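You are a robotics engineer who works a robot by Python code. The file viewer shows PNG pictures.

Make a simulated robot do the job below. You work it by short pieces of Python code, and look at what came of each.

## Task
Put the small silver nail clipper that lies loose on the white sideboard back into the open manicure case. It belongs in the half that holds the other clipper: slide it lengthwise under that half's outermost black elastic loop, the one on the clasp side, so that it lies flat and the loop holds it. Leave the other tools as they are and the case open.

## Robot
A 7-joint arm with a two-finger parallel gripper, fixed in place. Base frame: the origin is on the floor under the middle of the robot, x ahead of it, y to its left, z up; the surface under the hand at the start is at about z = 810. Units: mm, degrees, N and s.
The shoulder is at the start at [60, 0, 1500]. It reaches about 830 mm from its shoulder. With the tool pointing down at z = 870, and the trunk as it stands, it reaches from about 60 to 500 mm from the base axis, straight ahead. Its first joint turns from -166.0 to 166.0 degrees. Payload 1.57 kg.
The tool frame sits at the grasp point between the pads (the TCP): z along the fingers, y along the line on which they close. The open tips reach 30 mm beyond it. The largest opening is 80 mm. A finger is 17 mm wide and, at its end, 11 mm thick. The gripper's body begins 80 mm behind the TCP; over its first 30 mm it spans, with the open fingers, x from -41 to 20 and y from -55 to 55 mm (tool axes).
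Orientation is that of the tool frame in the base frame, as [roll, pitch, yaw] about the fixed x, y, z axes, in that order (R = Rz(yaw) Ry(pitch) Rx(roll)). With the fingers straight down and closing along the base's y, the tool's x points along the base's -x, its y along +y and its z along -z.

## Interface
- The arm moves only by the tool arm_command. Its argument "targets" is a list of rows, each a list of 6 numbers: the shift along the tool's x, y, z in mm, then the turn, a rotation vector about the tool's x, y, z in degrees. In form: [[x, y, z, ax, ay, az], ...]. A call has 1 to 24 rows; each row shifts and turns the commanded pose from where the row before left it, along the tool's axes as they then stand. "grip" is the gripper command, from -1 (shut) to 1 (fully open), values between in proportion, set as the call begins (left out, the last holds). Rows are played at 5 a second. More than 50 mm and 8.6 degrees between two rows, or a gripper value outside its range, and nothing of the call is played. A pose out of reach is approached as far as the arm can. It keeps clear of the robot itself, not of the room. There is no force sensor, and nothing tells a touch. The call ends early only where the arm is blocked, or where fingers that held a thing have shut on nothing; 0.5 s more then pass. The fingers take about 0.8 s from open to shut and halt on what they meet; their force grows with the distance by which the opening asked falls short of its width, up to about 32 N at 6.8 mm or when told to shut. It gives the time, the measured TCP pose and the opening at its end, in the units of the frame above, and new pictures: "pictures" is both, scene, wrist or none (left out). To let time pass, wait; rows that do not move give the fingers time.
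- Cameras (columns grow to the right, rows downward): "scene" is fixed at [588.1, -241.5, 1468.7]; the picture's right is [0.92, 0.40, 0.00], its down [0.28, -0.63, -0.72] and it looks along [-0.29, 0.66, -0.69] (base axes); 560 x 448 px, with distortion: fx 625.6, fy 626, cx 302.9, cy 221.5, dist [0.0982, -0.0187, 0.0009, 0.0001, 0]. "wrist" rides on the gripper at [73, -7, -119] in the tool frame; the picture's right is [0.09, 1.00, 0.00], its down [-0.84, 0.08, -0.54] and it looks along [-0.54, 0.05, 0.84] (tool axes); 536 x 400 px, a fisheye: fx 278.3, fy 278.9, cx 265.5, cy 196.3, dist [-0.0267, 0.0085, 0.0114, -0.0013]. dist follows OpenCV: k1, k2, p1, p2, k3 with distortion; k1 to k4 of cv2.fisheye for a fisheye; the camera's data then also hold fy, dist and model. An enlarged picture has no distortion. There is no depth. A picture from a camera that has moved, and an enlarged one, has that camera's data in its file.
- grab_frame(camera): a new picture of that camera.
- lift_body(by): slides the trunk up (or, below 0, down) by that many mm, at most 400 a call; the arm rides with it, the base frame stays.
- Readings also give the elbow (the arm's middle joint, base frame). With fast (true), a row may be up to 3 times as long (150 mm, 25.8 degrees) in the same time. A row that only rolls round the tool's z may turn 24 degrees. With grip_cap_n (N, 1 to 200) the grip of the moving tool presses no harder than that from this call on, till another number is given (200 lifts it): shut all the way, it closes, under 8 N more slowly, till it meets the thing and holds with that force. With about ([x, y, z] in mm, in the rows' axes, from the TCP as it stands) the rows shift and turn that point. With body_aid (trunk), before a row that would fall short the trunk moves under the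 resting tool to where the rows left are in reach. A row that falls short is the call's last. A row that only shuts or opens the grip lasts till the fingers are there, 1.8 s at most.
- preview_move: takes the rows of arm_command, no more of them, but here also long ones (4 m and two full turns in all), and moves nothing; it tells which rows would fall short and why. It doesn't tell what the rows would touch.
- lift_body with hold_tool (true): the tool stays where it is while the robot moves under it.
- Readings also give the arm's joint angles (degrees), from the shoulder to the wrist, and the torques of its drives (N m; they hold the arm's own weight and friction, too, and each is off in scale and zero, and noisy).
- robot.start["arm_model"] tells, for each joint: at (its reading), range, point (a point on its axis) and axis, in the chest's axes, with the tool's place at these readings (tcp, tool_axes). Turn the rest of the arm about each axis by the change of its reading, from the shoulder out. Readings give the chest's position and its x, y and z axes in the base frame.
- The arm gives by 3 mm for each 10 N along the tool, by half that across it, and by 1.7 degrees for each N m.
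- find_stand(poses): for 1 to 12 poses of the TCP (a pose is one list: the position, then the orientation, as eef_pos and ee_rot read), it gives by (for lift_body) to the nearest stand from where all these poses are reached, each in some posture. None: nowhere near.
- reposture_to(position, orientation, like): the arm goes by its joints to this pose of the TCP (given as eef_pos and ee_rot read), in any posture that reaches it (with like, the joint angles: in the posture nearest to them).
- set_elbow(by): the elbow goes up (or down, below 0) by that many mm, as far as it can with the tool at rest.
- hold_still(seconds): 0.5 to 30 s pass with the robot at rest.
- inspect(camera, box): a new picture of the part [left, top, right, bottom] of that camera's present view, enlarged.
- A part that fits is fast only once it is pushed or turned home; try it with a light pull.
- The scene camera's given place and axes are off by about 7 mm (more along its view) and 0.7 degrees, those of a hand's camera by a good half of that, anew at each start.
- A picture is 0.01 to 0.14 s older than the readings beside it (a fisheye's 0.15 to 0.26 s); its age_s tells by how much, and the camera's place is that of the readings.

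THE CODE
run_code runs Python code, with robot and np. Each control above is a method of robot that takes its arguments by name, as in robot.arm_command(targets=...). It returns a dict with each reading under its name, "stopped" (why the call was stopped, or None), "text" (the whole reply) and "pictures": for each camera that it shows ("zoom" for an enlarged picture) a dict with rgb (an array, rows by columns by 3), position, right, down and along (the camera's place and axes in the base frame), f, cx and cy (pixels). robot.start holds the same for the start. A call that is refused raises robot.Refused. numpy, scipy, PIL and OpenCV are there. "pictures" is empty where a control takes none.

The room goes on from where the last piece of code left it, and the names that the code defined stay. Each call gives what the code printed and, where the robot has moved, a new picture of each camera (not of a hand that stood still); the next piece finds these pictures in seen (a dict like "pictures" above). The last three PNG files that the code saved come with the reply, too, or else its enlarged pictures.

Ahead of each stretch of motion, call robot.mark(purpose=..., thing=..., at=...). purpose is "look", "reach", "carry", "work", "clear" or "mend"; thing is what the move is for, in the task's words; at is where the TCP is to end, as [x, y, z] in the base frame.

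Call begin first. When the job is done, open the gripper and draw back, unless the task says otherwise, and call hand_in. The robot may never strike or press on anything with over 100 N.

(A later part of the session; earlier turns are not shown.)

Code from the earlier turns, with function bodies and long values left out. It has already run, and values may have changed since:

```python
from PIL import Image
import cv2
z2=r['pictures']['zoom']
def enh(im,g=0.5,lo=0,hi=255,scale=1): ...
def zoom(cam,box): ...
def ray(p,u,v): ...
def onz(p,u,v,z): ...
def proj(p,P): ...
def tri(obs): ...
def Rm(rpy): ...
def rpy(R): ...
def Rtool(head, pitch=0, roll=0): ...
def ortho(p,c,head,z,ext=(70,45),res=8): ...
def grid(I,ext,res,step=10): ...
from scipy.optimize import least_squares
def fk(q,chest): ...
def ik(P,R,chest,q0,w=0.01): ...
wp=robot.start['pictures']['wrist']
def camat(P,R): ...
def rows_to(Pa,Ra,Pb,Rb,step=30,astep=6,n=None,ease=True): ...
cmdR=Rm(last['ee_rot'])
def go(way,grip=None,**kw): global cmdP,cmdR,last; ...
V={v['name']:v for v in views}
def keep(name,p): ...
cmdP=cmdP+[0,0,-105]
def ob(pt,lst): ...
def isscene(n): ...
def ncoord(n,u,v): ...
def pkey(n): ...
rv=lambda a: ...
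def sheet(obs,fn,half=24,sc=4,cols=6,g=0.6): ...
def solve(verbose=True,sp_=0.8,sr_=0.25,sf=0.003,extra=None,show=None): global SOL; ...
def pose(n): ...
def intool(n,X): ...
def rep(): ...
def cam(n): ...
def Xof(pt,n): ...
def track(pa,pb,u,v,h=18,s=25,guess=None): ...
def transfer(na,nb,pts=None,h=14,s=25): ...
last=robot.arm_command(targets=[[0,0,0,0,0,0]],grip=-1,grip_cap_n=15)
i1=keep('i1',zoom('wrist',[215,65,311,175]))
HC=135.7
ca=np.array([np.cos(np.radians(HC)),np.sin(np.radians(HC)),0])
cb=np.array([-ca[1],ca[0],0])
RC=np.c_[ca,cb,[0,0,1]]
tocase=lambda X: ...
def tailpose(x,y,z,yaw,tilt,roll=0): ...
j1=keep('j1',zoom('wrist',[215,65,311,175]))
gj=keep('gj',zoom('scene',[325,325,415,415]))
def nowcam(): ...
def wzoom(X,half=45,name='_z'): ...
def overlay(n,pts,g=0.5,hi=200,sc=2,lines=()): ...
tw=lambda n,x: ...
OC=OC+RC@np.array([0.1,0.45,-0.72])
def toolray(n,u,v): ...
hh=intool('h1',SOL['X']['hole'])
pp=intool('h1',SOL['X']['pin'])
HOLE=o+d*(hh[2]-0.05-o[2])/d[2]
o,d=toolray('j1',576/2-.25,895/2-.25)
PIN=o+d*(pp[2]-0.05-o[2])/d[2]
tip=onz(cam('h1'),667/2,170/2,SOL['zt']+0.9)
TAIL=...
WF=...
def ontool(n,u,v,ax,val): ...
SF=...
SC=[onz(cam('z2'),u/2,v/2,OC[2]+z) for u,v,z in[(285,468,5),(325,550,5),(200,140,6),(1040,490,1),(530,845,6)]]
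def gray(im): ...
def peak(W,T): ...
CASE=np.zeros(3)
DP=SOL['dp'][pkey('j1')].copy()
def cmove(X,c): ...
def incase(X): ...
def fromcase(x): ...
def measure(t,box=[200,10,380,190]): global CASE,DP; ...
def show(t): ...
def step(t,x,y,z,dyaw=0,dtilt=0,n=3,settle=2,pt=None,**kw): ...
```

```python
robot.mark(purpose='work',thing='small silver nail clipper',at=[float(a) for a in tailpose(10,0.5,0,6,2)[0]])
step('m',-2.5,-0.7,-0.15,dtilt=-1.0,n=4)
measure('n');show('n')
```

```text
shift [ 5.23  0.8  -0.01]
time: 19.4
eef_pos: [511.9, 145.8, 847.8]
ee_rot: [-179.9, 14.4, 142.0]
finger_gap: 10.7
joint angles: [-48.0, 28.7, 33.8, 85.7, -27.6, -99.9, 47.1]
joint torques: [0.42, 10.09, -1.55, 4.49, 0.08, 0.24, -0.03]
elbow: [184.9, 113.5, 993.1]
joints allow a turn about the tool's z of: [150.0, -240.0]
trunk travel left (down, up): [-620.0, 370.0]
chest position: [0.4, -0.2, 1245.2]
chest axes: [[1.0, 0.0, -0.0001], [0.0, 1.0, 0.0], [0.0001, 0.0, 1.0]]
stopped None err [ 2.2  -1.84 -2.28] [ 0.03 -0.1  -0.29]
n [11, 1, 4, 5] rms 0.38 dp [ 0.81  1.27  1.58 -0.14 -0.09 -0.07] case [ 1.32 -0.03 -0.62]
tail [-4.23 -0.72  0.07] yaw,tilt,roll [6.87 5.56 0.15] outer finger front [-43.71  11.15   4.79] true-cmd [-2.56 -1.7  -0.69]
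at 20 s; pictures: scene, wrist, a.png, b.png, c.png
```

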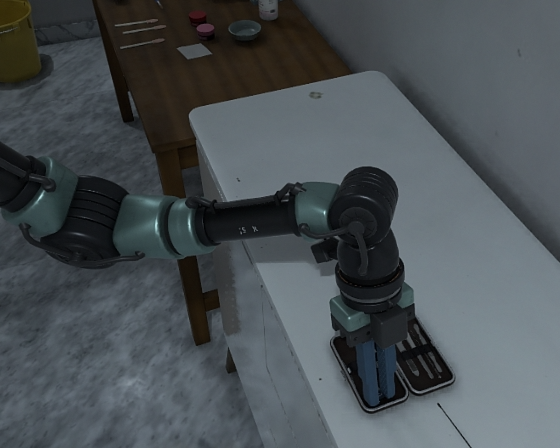

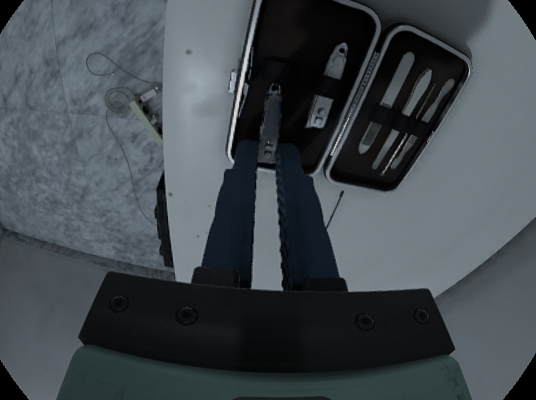

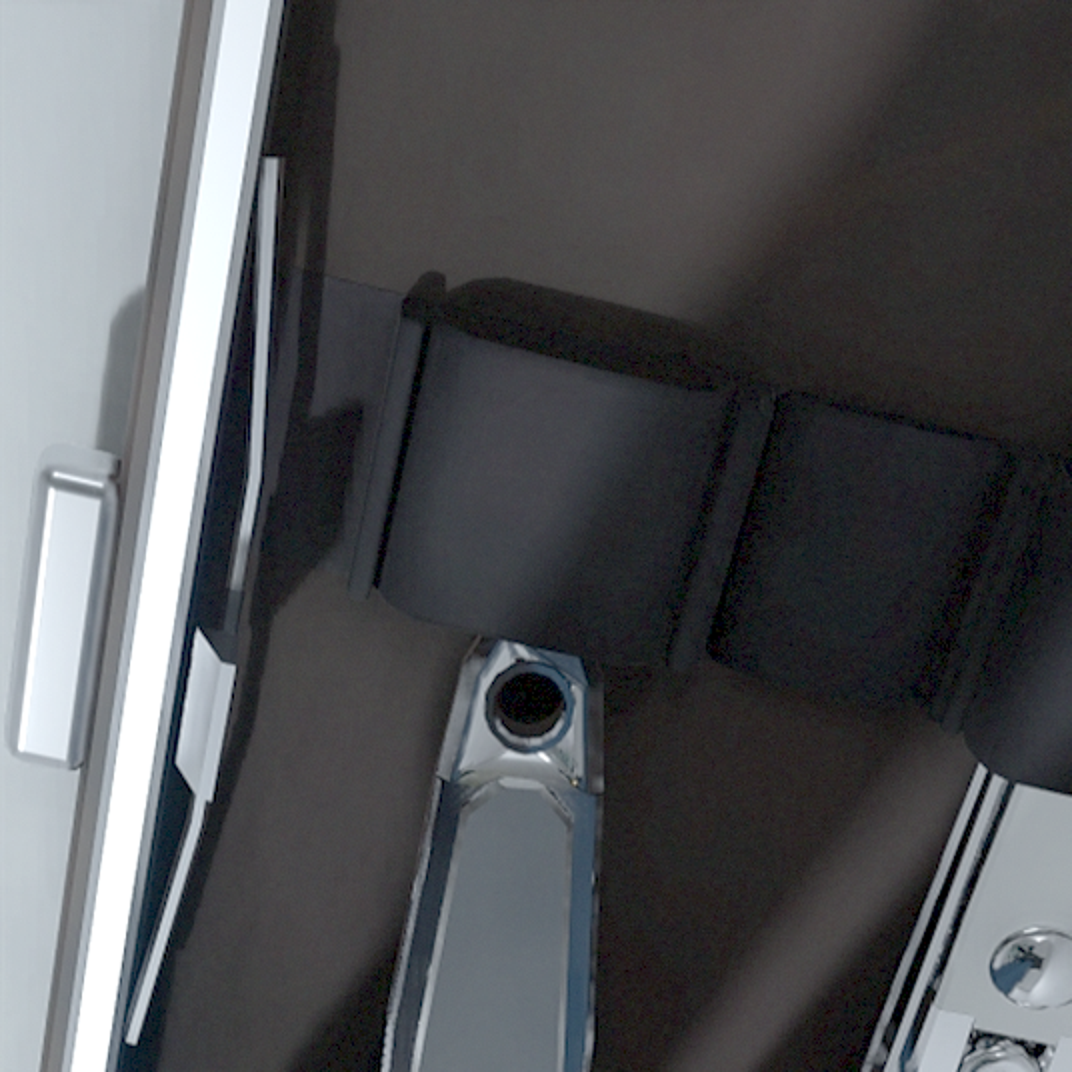

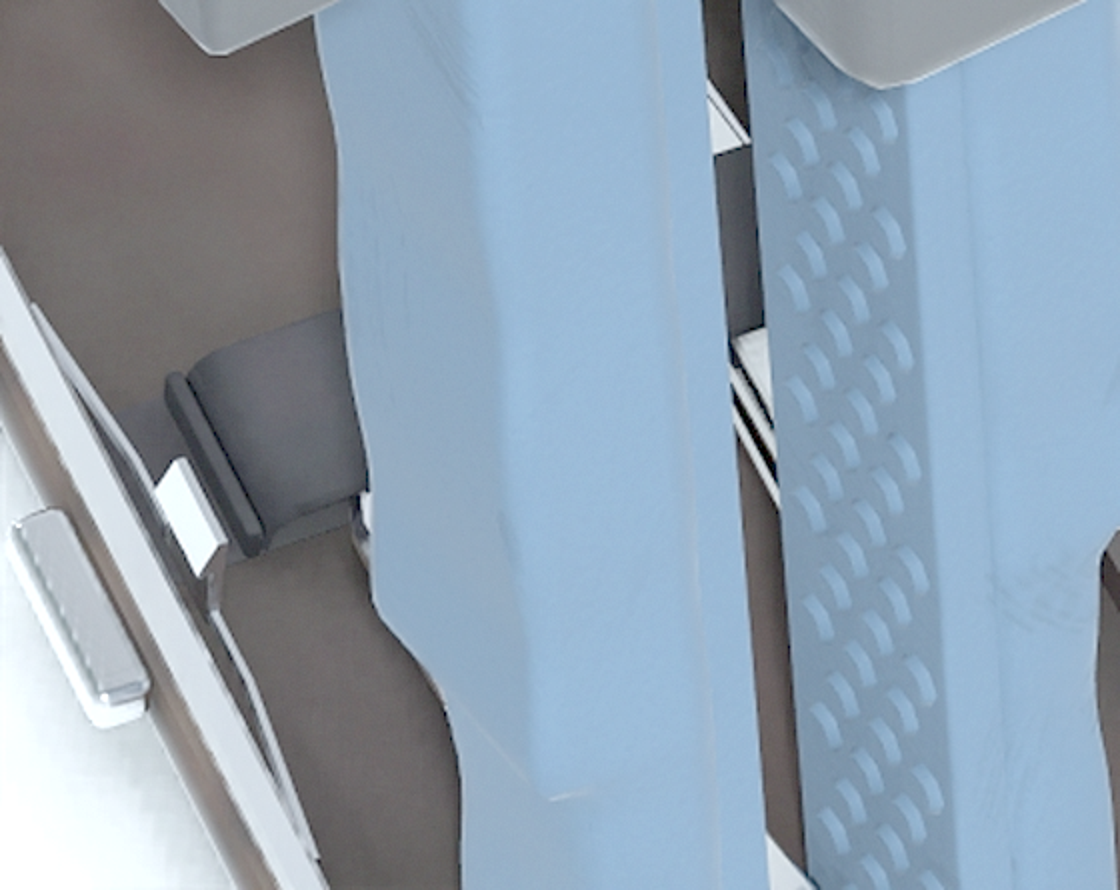

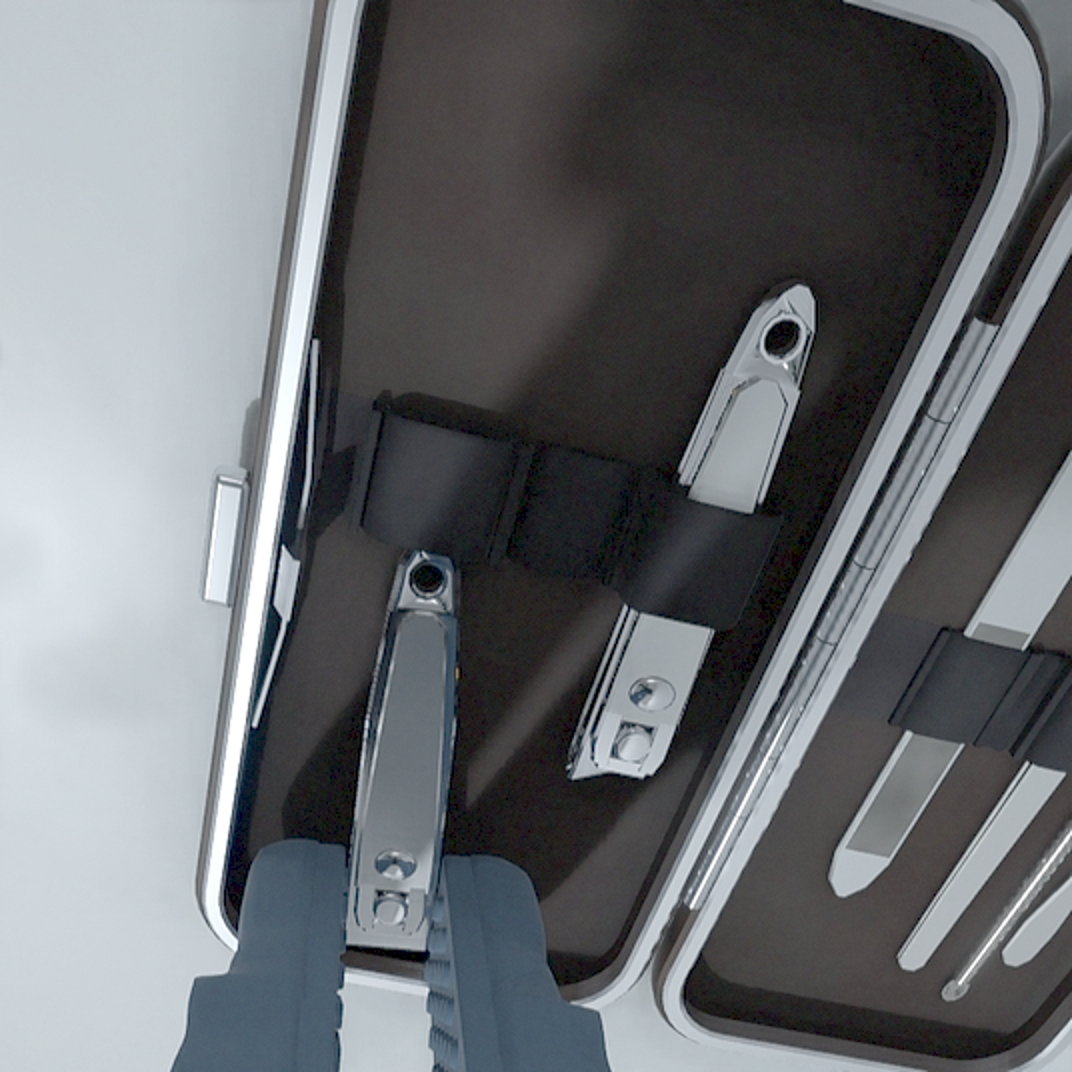

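```python
CH={'m':np.array([0.04,-0.05,0.02]),'n':CASE.copy()}
def oc(n,c,z=0,ext=(16,10),res=30,hi=110,x0=0):
    return np.array(grid(enh(ortho(cam(n),cmove(OC+x0*ca,c),HC+c[2],OC[2]+z,ext,res),0.5,0,hi),ext,res,5))
Image.fromarray(np.vstack([oc('mz',CH['m']),oc('nz',CH['n'])])).save('a.png')
Image.fromarray(np.vstack([oc('ml',CH['m'],hi=50),oc('nl',CH['n'],hi=50)])).save('b.png')
u=SOL['X']['hole']-SOL['X']['pin'];u[2]=0;u/=np.linalg.norm(u)
ims=[]
for n in('gh','gd2','z3'):
    p=cam(n);ext=(30,6);res=18
    U,W=np.meshgrid(np.arange(-ext[0]*res,ext[0]*res)/res,-np.arange(-ext[1]*res,ext[1]*res)/res)
    c=SOL['X']['hole']-20*u;c[2]=SOL['zt']+5
    X=c+U[...,None]*u+W[...,None]*np.array([0,0,1.])-p['position'];zc=X@p['along']
    ims.append(np.array(grid(enh(cv2.remap(p['rgb'],((X@p['right'])/zc*p['f']+p['cx']).astype('f4'),((X@p['down'])/zc*p['f']+p['cy']).astype('f4'),cv2.INTER_CUBIC),0.7,0,200),ext,res,5)))
ims.append(np.array(grid(enh(ortho(cam('h1'),c,223.7,SOL['zt']+3,(30,8),18),0.7,0,200),(30,8),18,5)))
Image.fromarray(np.vstack(ims)).save('c.png')
for nm,a,b in [('leverL',(600,351),(240,566)),('leverR',(692,362),(232,524))]:
    X,e=tri([(cam('h1'),a[0]/2,a[1]/2),(cam('gh'),b[0]/2,b[1]/2)]);print(nm,(X-SOL['X']['hole'])@u,X[2]-SOL['zt'],e)
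```

```text
leverL -3.113018125773173 5.352327947932281 [0.8, 0.8]
leverR -4.894869847184393 2.976912425101318 [0.05, 0.05]
at 20 s; pictures: a.png, b.png, c.png
```

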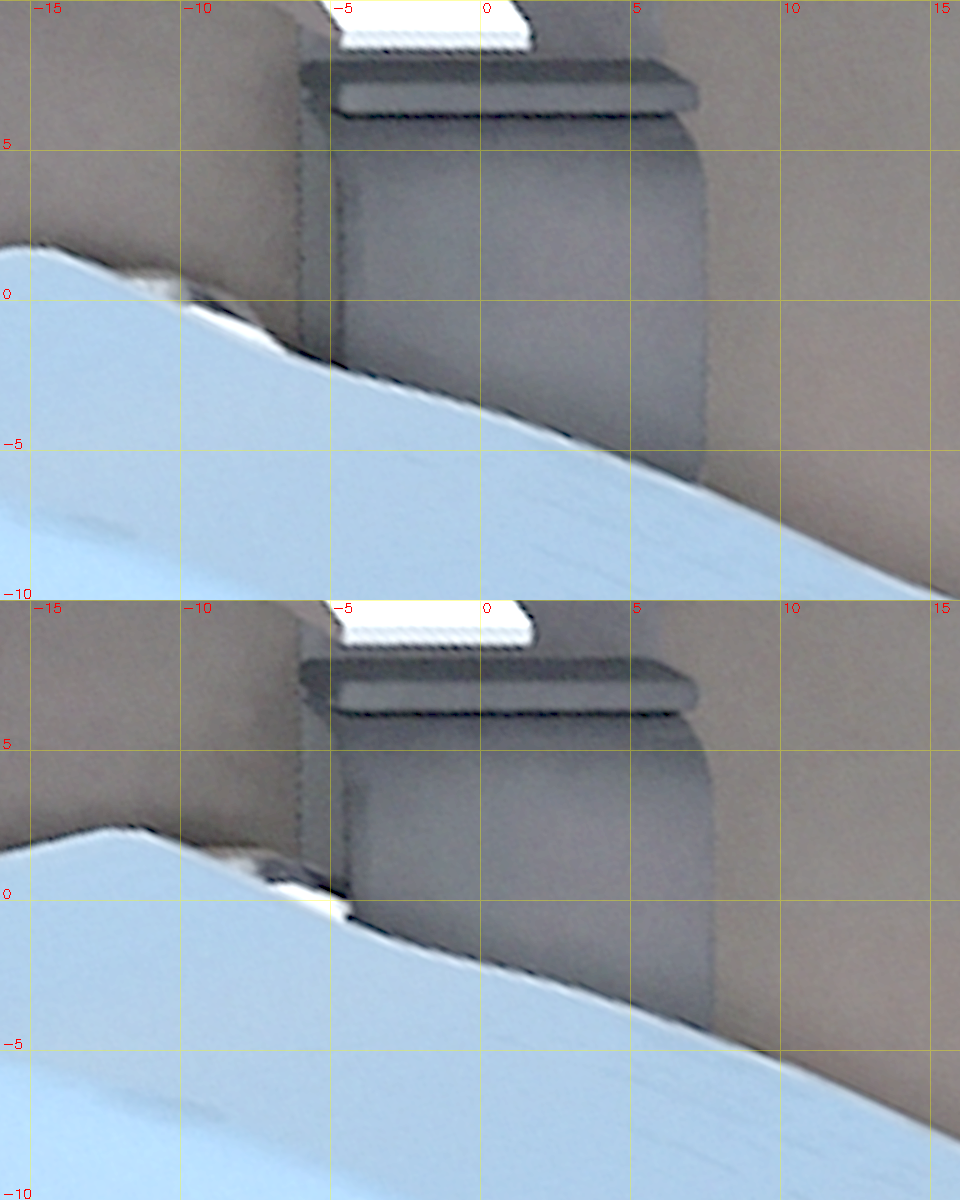

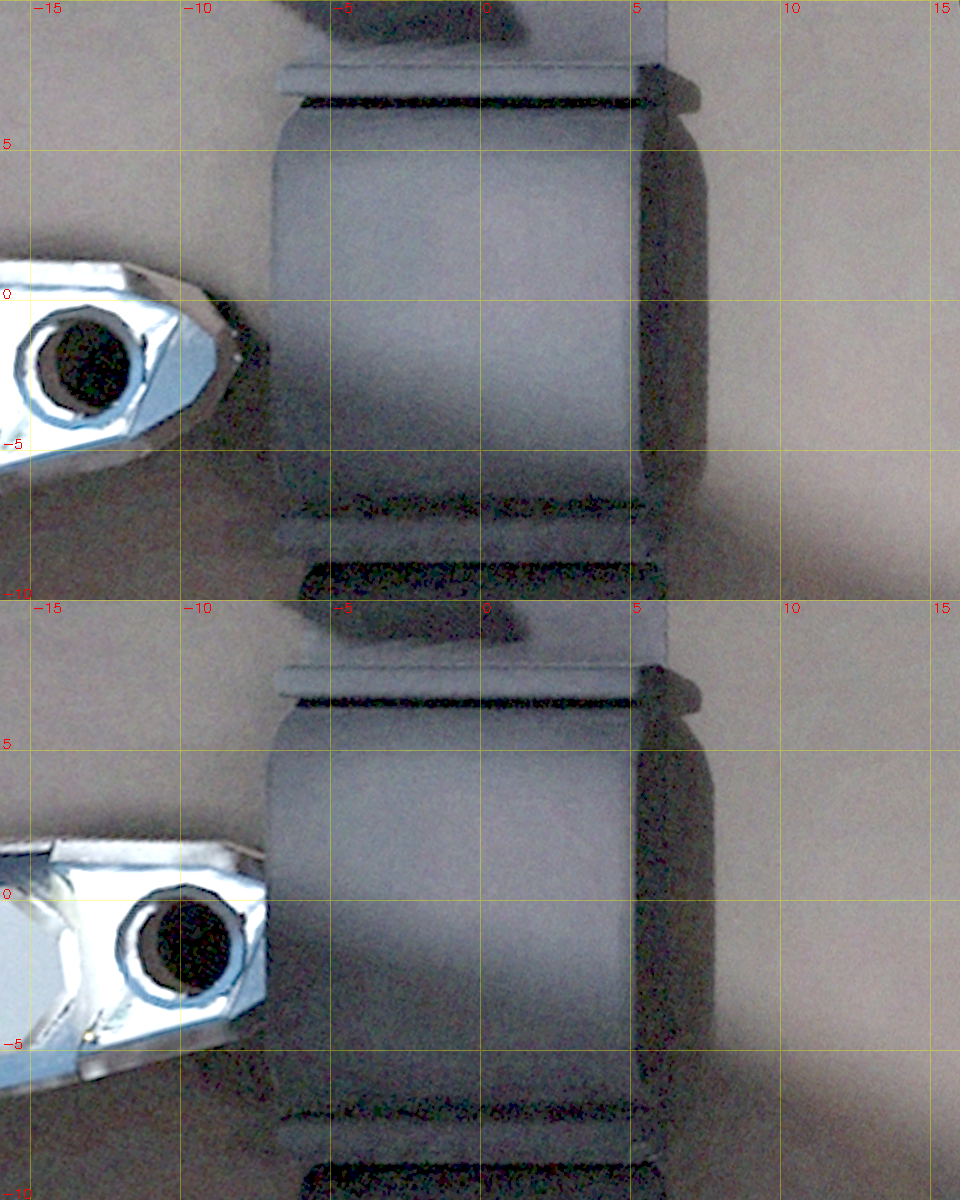

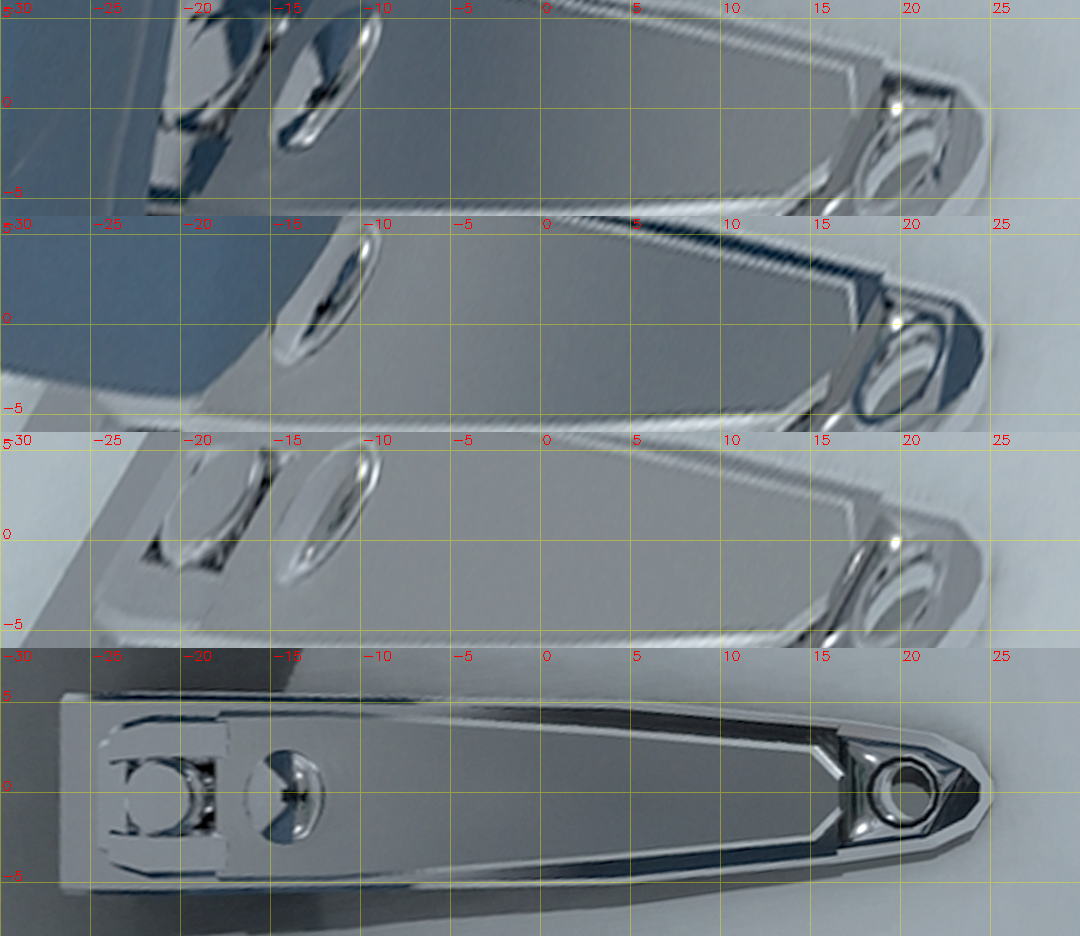

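```python
step('n',0.8,-0.1,-0.35,dtilt=-1.8,dyaw=-0.5,n=4)
measure('o');CH['o']=CASE.copy();show('o')
print(track(V['nw']['p'],V['ow']['p'],197,440))
```

```text
shift [ 5.03  0.57 -0.42]
time: 20.8
eef_pos: [508.1, 148.7, 847.0]
ee_rot: [180.0, 12.7, 141.2]
finger_gap: 10.7
joint angles: [-48.0, 29.0, 34.4, 85.4, -26.8, -100.9, 47.7]
joint torques: [0.3, 9.64, -1.41, 4.56, 0.09, 0.24, -0.02]
elbow: [185.9, 110.8, 996.7]
joints allow a turn about the tool's z of: [150.0, -240.0]
trunk travel left (down, up): [-620.0, 370.0]
chest position: [0.3, -0.2, 1245.2]
chest axes: [[1.0, 0.0, 0.0], [0.0, 1.0, 0.0], [0.0, 0.0, 1.0]]
stopped None err [ 1.75 -1.1  -1.43] [-0.  -0.2  0. ]
n [11, 1, 1, 5] rms 0.31 dp [ 1.28 -0.12  0.88 -0.23 -0.14 -0.12] case [ 1.28 -0.01 -0.58]
tail [ 0.29  0.05 -0.35] yaw,tilt,roll [5.98 3.95 0.1 ] outer finger front [-39.12  12.52   3.3 ] true-cmd [-3.02 -1.25 -0.55]
(array([196.99, 440.08]), 0.9737244844436646)
at 21 s; pictures: scene, wrist, a.png, b.png, c.png
```

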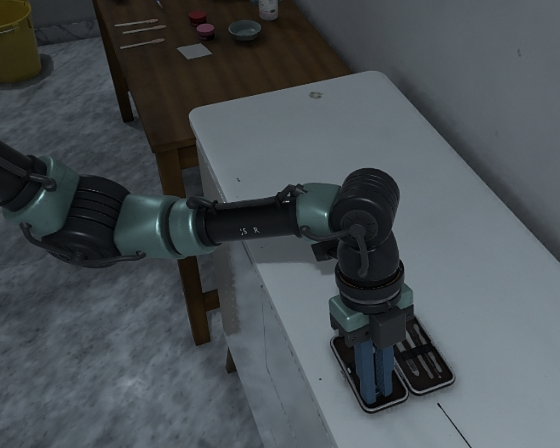

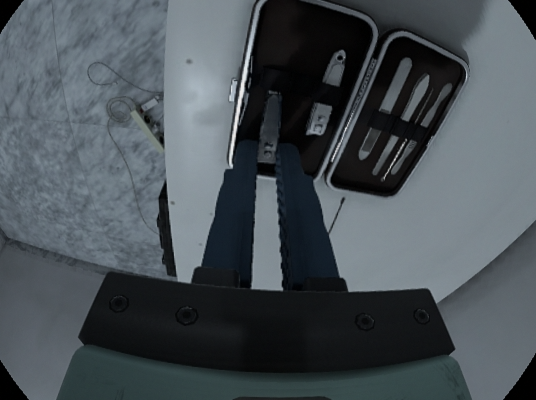

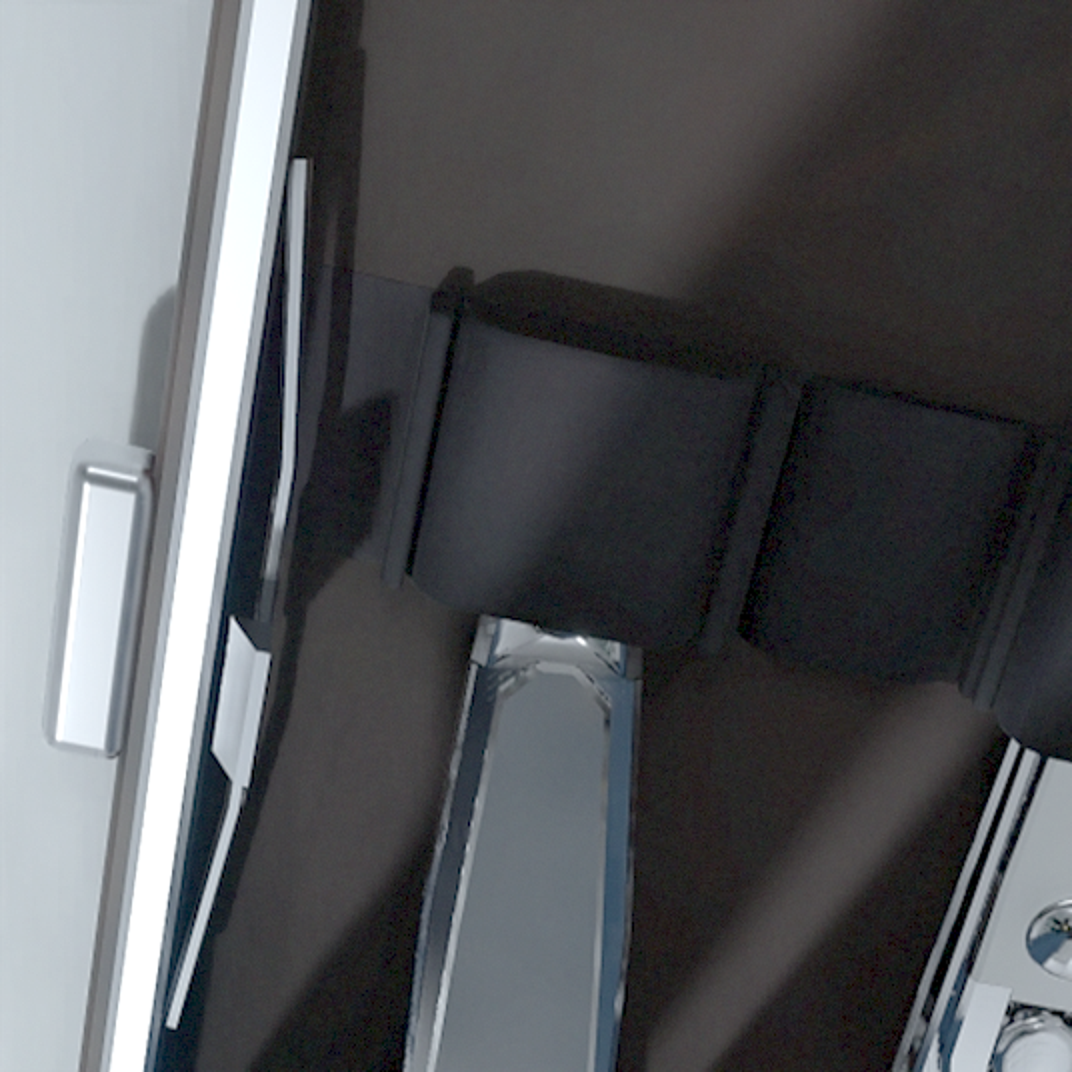

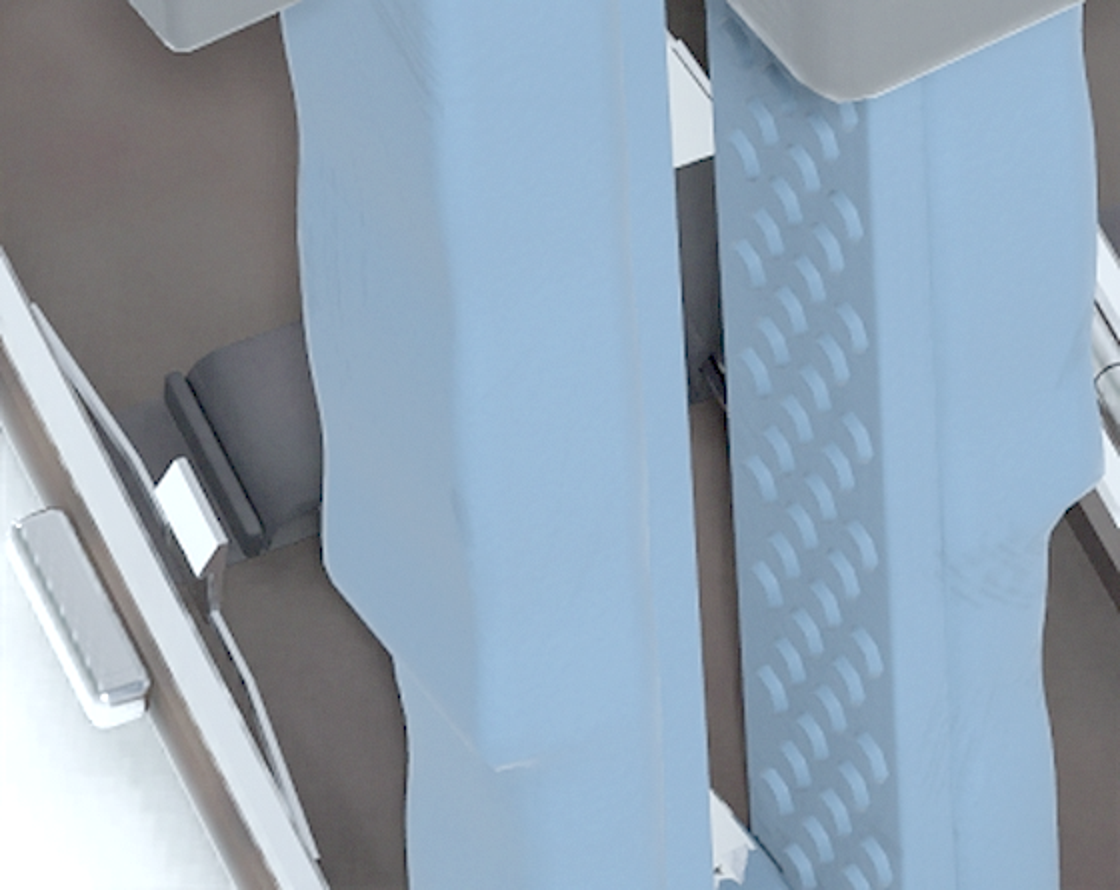

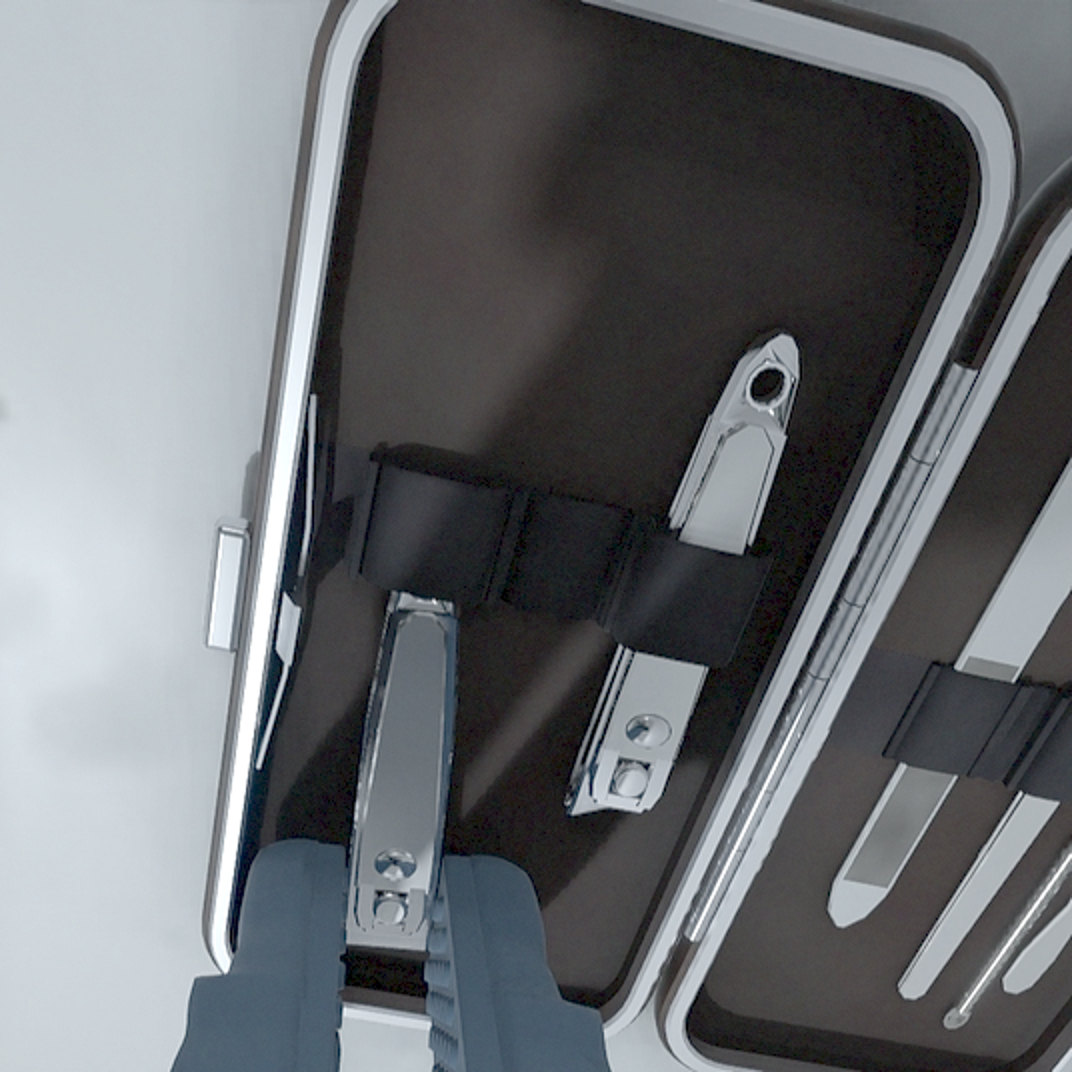

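```python
step('o',9.3,0.3,-0.5,dtilt=-2.2,dyaw=0.2,n=6)
measure('p');CH['p']=CASE.copy();show('p')
print(track(V['nw']['p'],V['pw']['p'],197,440))
enh(V['ps']['p']['rgb'],0.5,0,160,2).save('b.png')
```

```text
shift [ 9.01  0.15 -0.15]
time: 22.5
eef_pos: [502.6, 153.1, 844.3]
ee_rot: [179.9, 10.3, 141.4]
finger_gap: 10.7
joint angles: [-48.2, 29.3, 35.0, 85.2, -25.2, -102.2, 47.3]
joint torques: [0.52, 9.9, -1.46, 4.43, 0.1, 0.21, -0.02]
elbow: [186.0, 114.2, 997.4]
joints allow a turn about the tool's z of: [150.0, -240.0]
trunk travel left (down, up): [-620.0, 370.0]
chest position: [0.3, -0.2, 1245.2]
chest axes: [[1.0, 0.0, 0.0], [0.0, 1.0, 0.0], [0.0, 0.0, 1.0]]
stopped None err [ 1.71 -2.19 -2.43] [-0.1 -0.  -0. ]
n [7, 1, 0, 5] rms 1.0 dp [ 1.08  0.82  0.92  0.17 -0.14  0.16] case [ 9.17 -0.07 -4.32]
tail [ 1.71  0.66 -1.15] yaw,tilt,roll [10.14  1.31 -0.33] outer finger front [-38.65  10.18   0.62] true-cmd [-2.95 -0.97 -1.51]
(array([196.87, 440.24]), 0.9297125339508057)
at 23 s; pictures: scene, wrist, a.png, c.png, b.png
```

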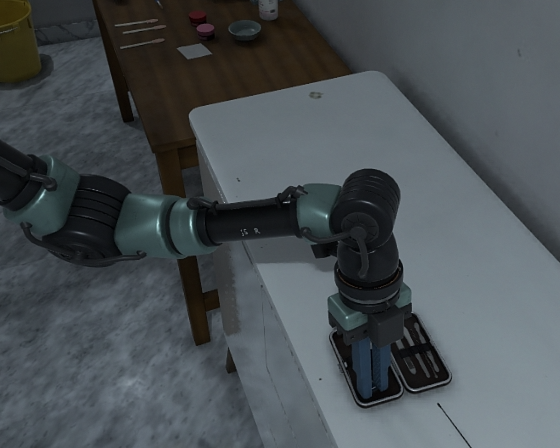

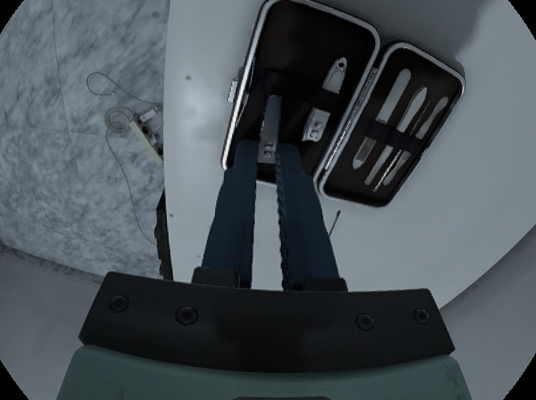

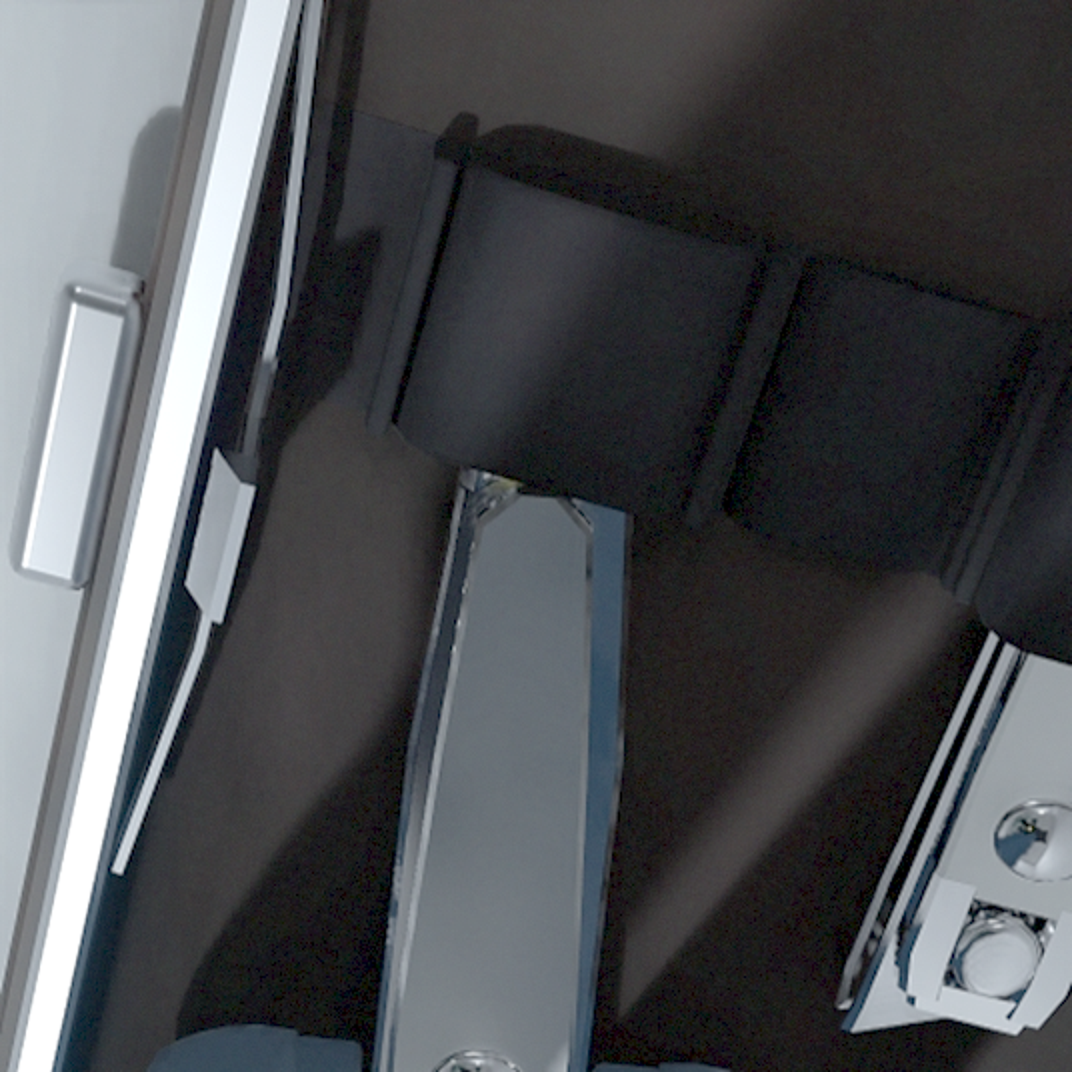

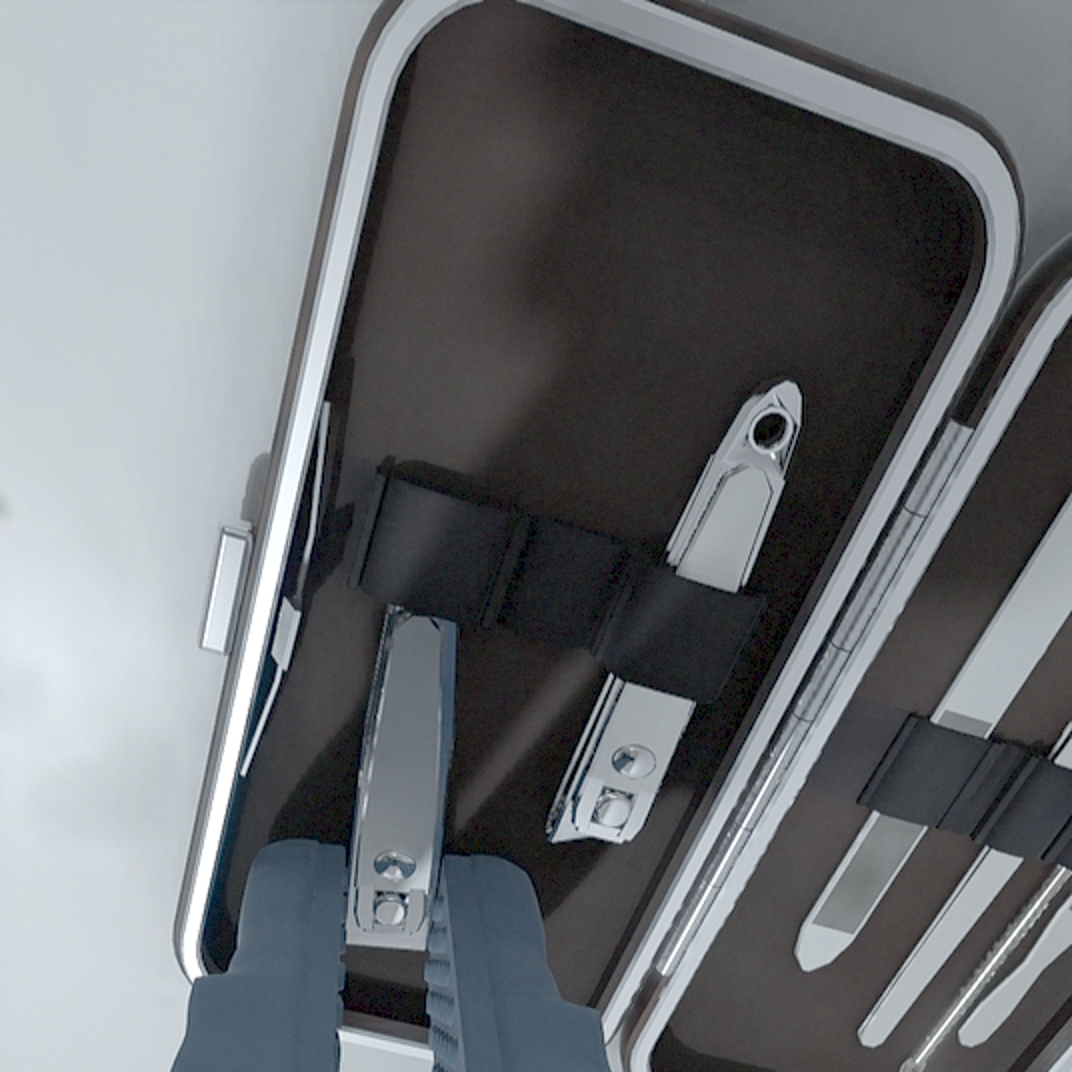

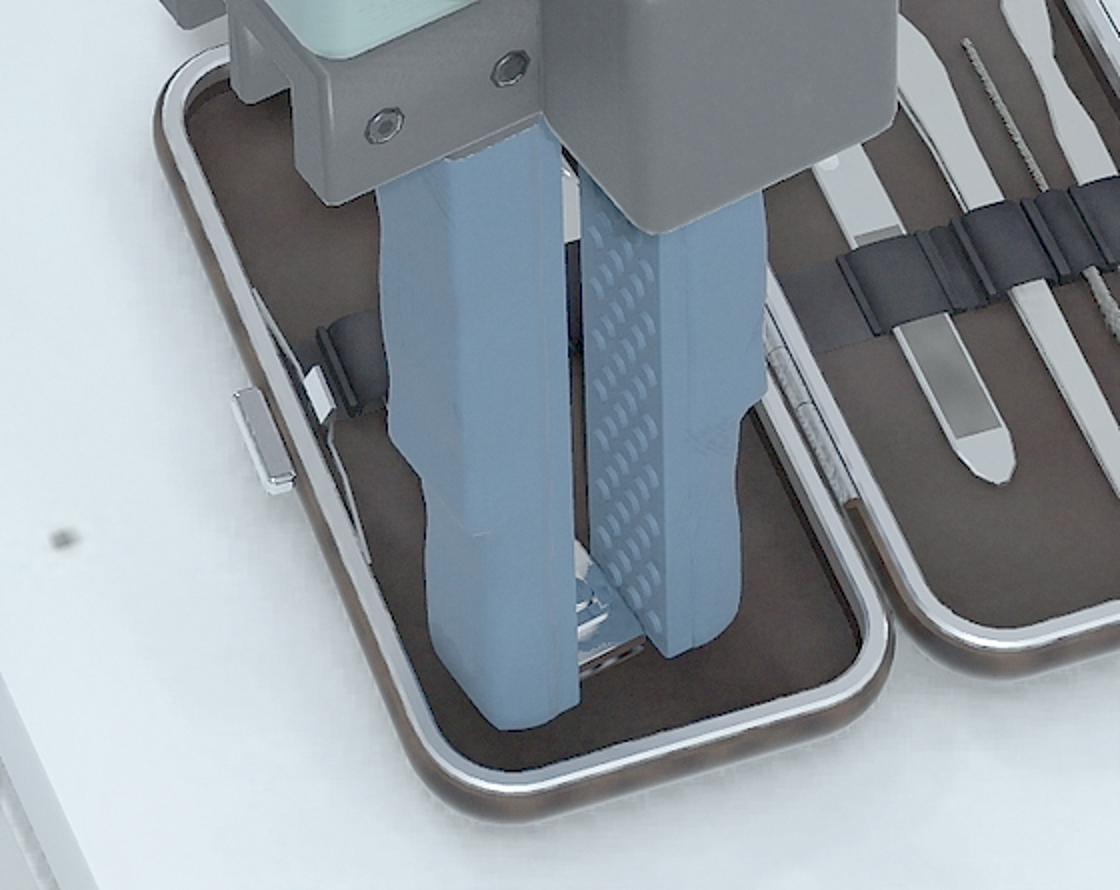

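```python
measure('p');measure('p');CH['p']=CASE.copy()
Image.fromarray(np.vstack([oc('ol',CH['o'],hi=50),oc('pl',CH['p'],hi=50)])).save('a.png')
for t in 'mnop':
    c=CH[t];im=ortho(cam(t+'l'),cmove(OC,c),HC+c[2],OC[2],(16,10),30).astype(float).mean(2)
    pr=im[int((10-3.2)*30):int((10-1.5)*30)].mean(0);g=np.gradient(cv2.GaussianBlur(pr[None],(0,0),2)[0]);xs=np.arange(len(pr))/30-16
    m=(xs>6.8)&(xs<10);m2=(xs>4)&(xs<6)
    pr2=im[int((10-7.2)*30):int((10-6.5)*30)].mean(0);g2=np.gradient(cv2.GaussianBlur(pr2[None],(0,0),2)[0])
    print(t,'shadow',xs[m][g[m].argmax()].round(2),'edge',xs[m2][g[m2].argmin()].round(2),'post shadow',xs[m][g2[m].argmax()].round(2))
a=enh(V['gd2']['p']['rgb'][340:440,55:185],0.8,20,200,8);b=enh(V['gh']['p']['rgb'][227:327,55:185],0.8,20,200,8)
Image.fromarray(np.vstack([np.array(a)[150:],np.array(b)[150:]])).save('b.png')
enh(V['z3']['p']['rgb'][150:330,90:450],0.8,20,180,3).save('c.png')
```

```text
n [9, 1, 0, 5] rms 0.57 dp [ 1.06  0.91  1.16  0.27 -0.11  0.21] case [ 9.14 -0.09 -4.28]
tail [ 1.85  0.66 -0.85] yaw,tilt,roll [10.14  1.22 -0.39] outer finger front [-38.5   10.16   0.85] true-cmd [-2.88 -1.02 -1.27]
n [9, 1, 0, 5] rms 0.58 dp [ 1.06  0.91  1.17  0.27 -0.11  0.2 ] case [ 9.15 -0.1  -4.28]
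tail [ 1.85  0.66 -0.84] yaw,tilt,roll [10.13  1.22 -0.38] outer finger front [-38.5   10.17   0.86] true-cmd [-2.88 -1.02 -1.27]
m shadow 7.6 edge 5.3 post shadow 7.33
n shadow 7.8 edge 5.17 post shadow 7.37
o shadow 7.93 edge 5.17 post shadow 7.4
p shadow 7.83 edge 5.37 post shadow 7.43
at 23 s; pictures: a.png, b.png, c.png
```

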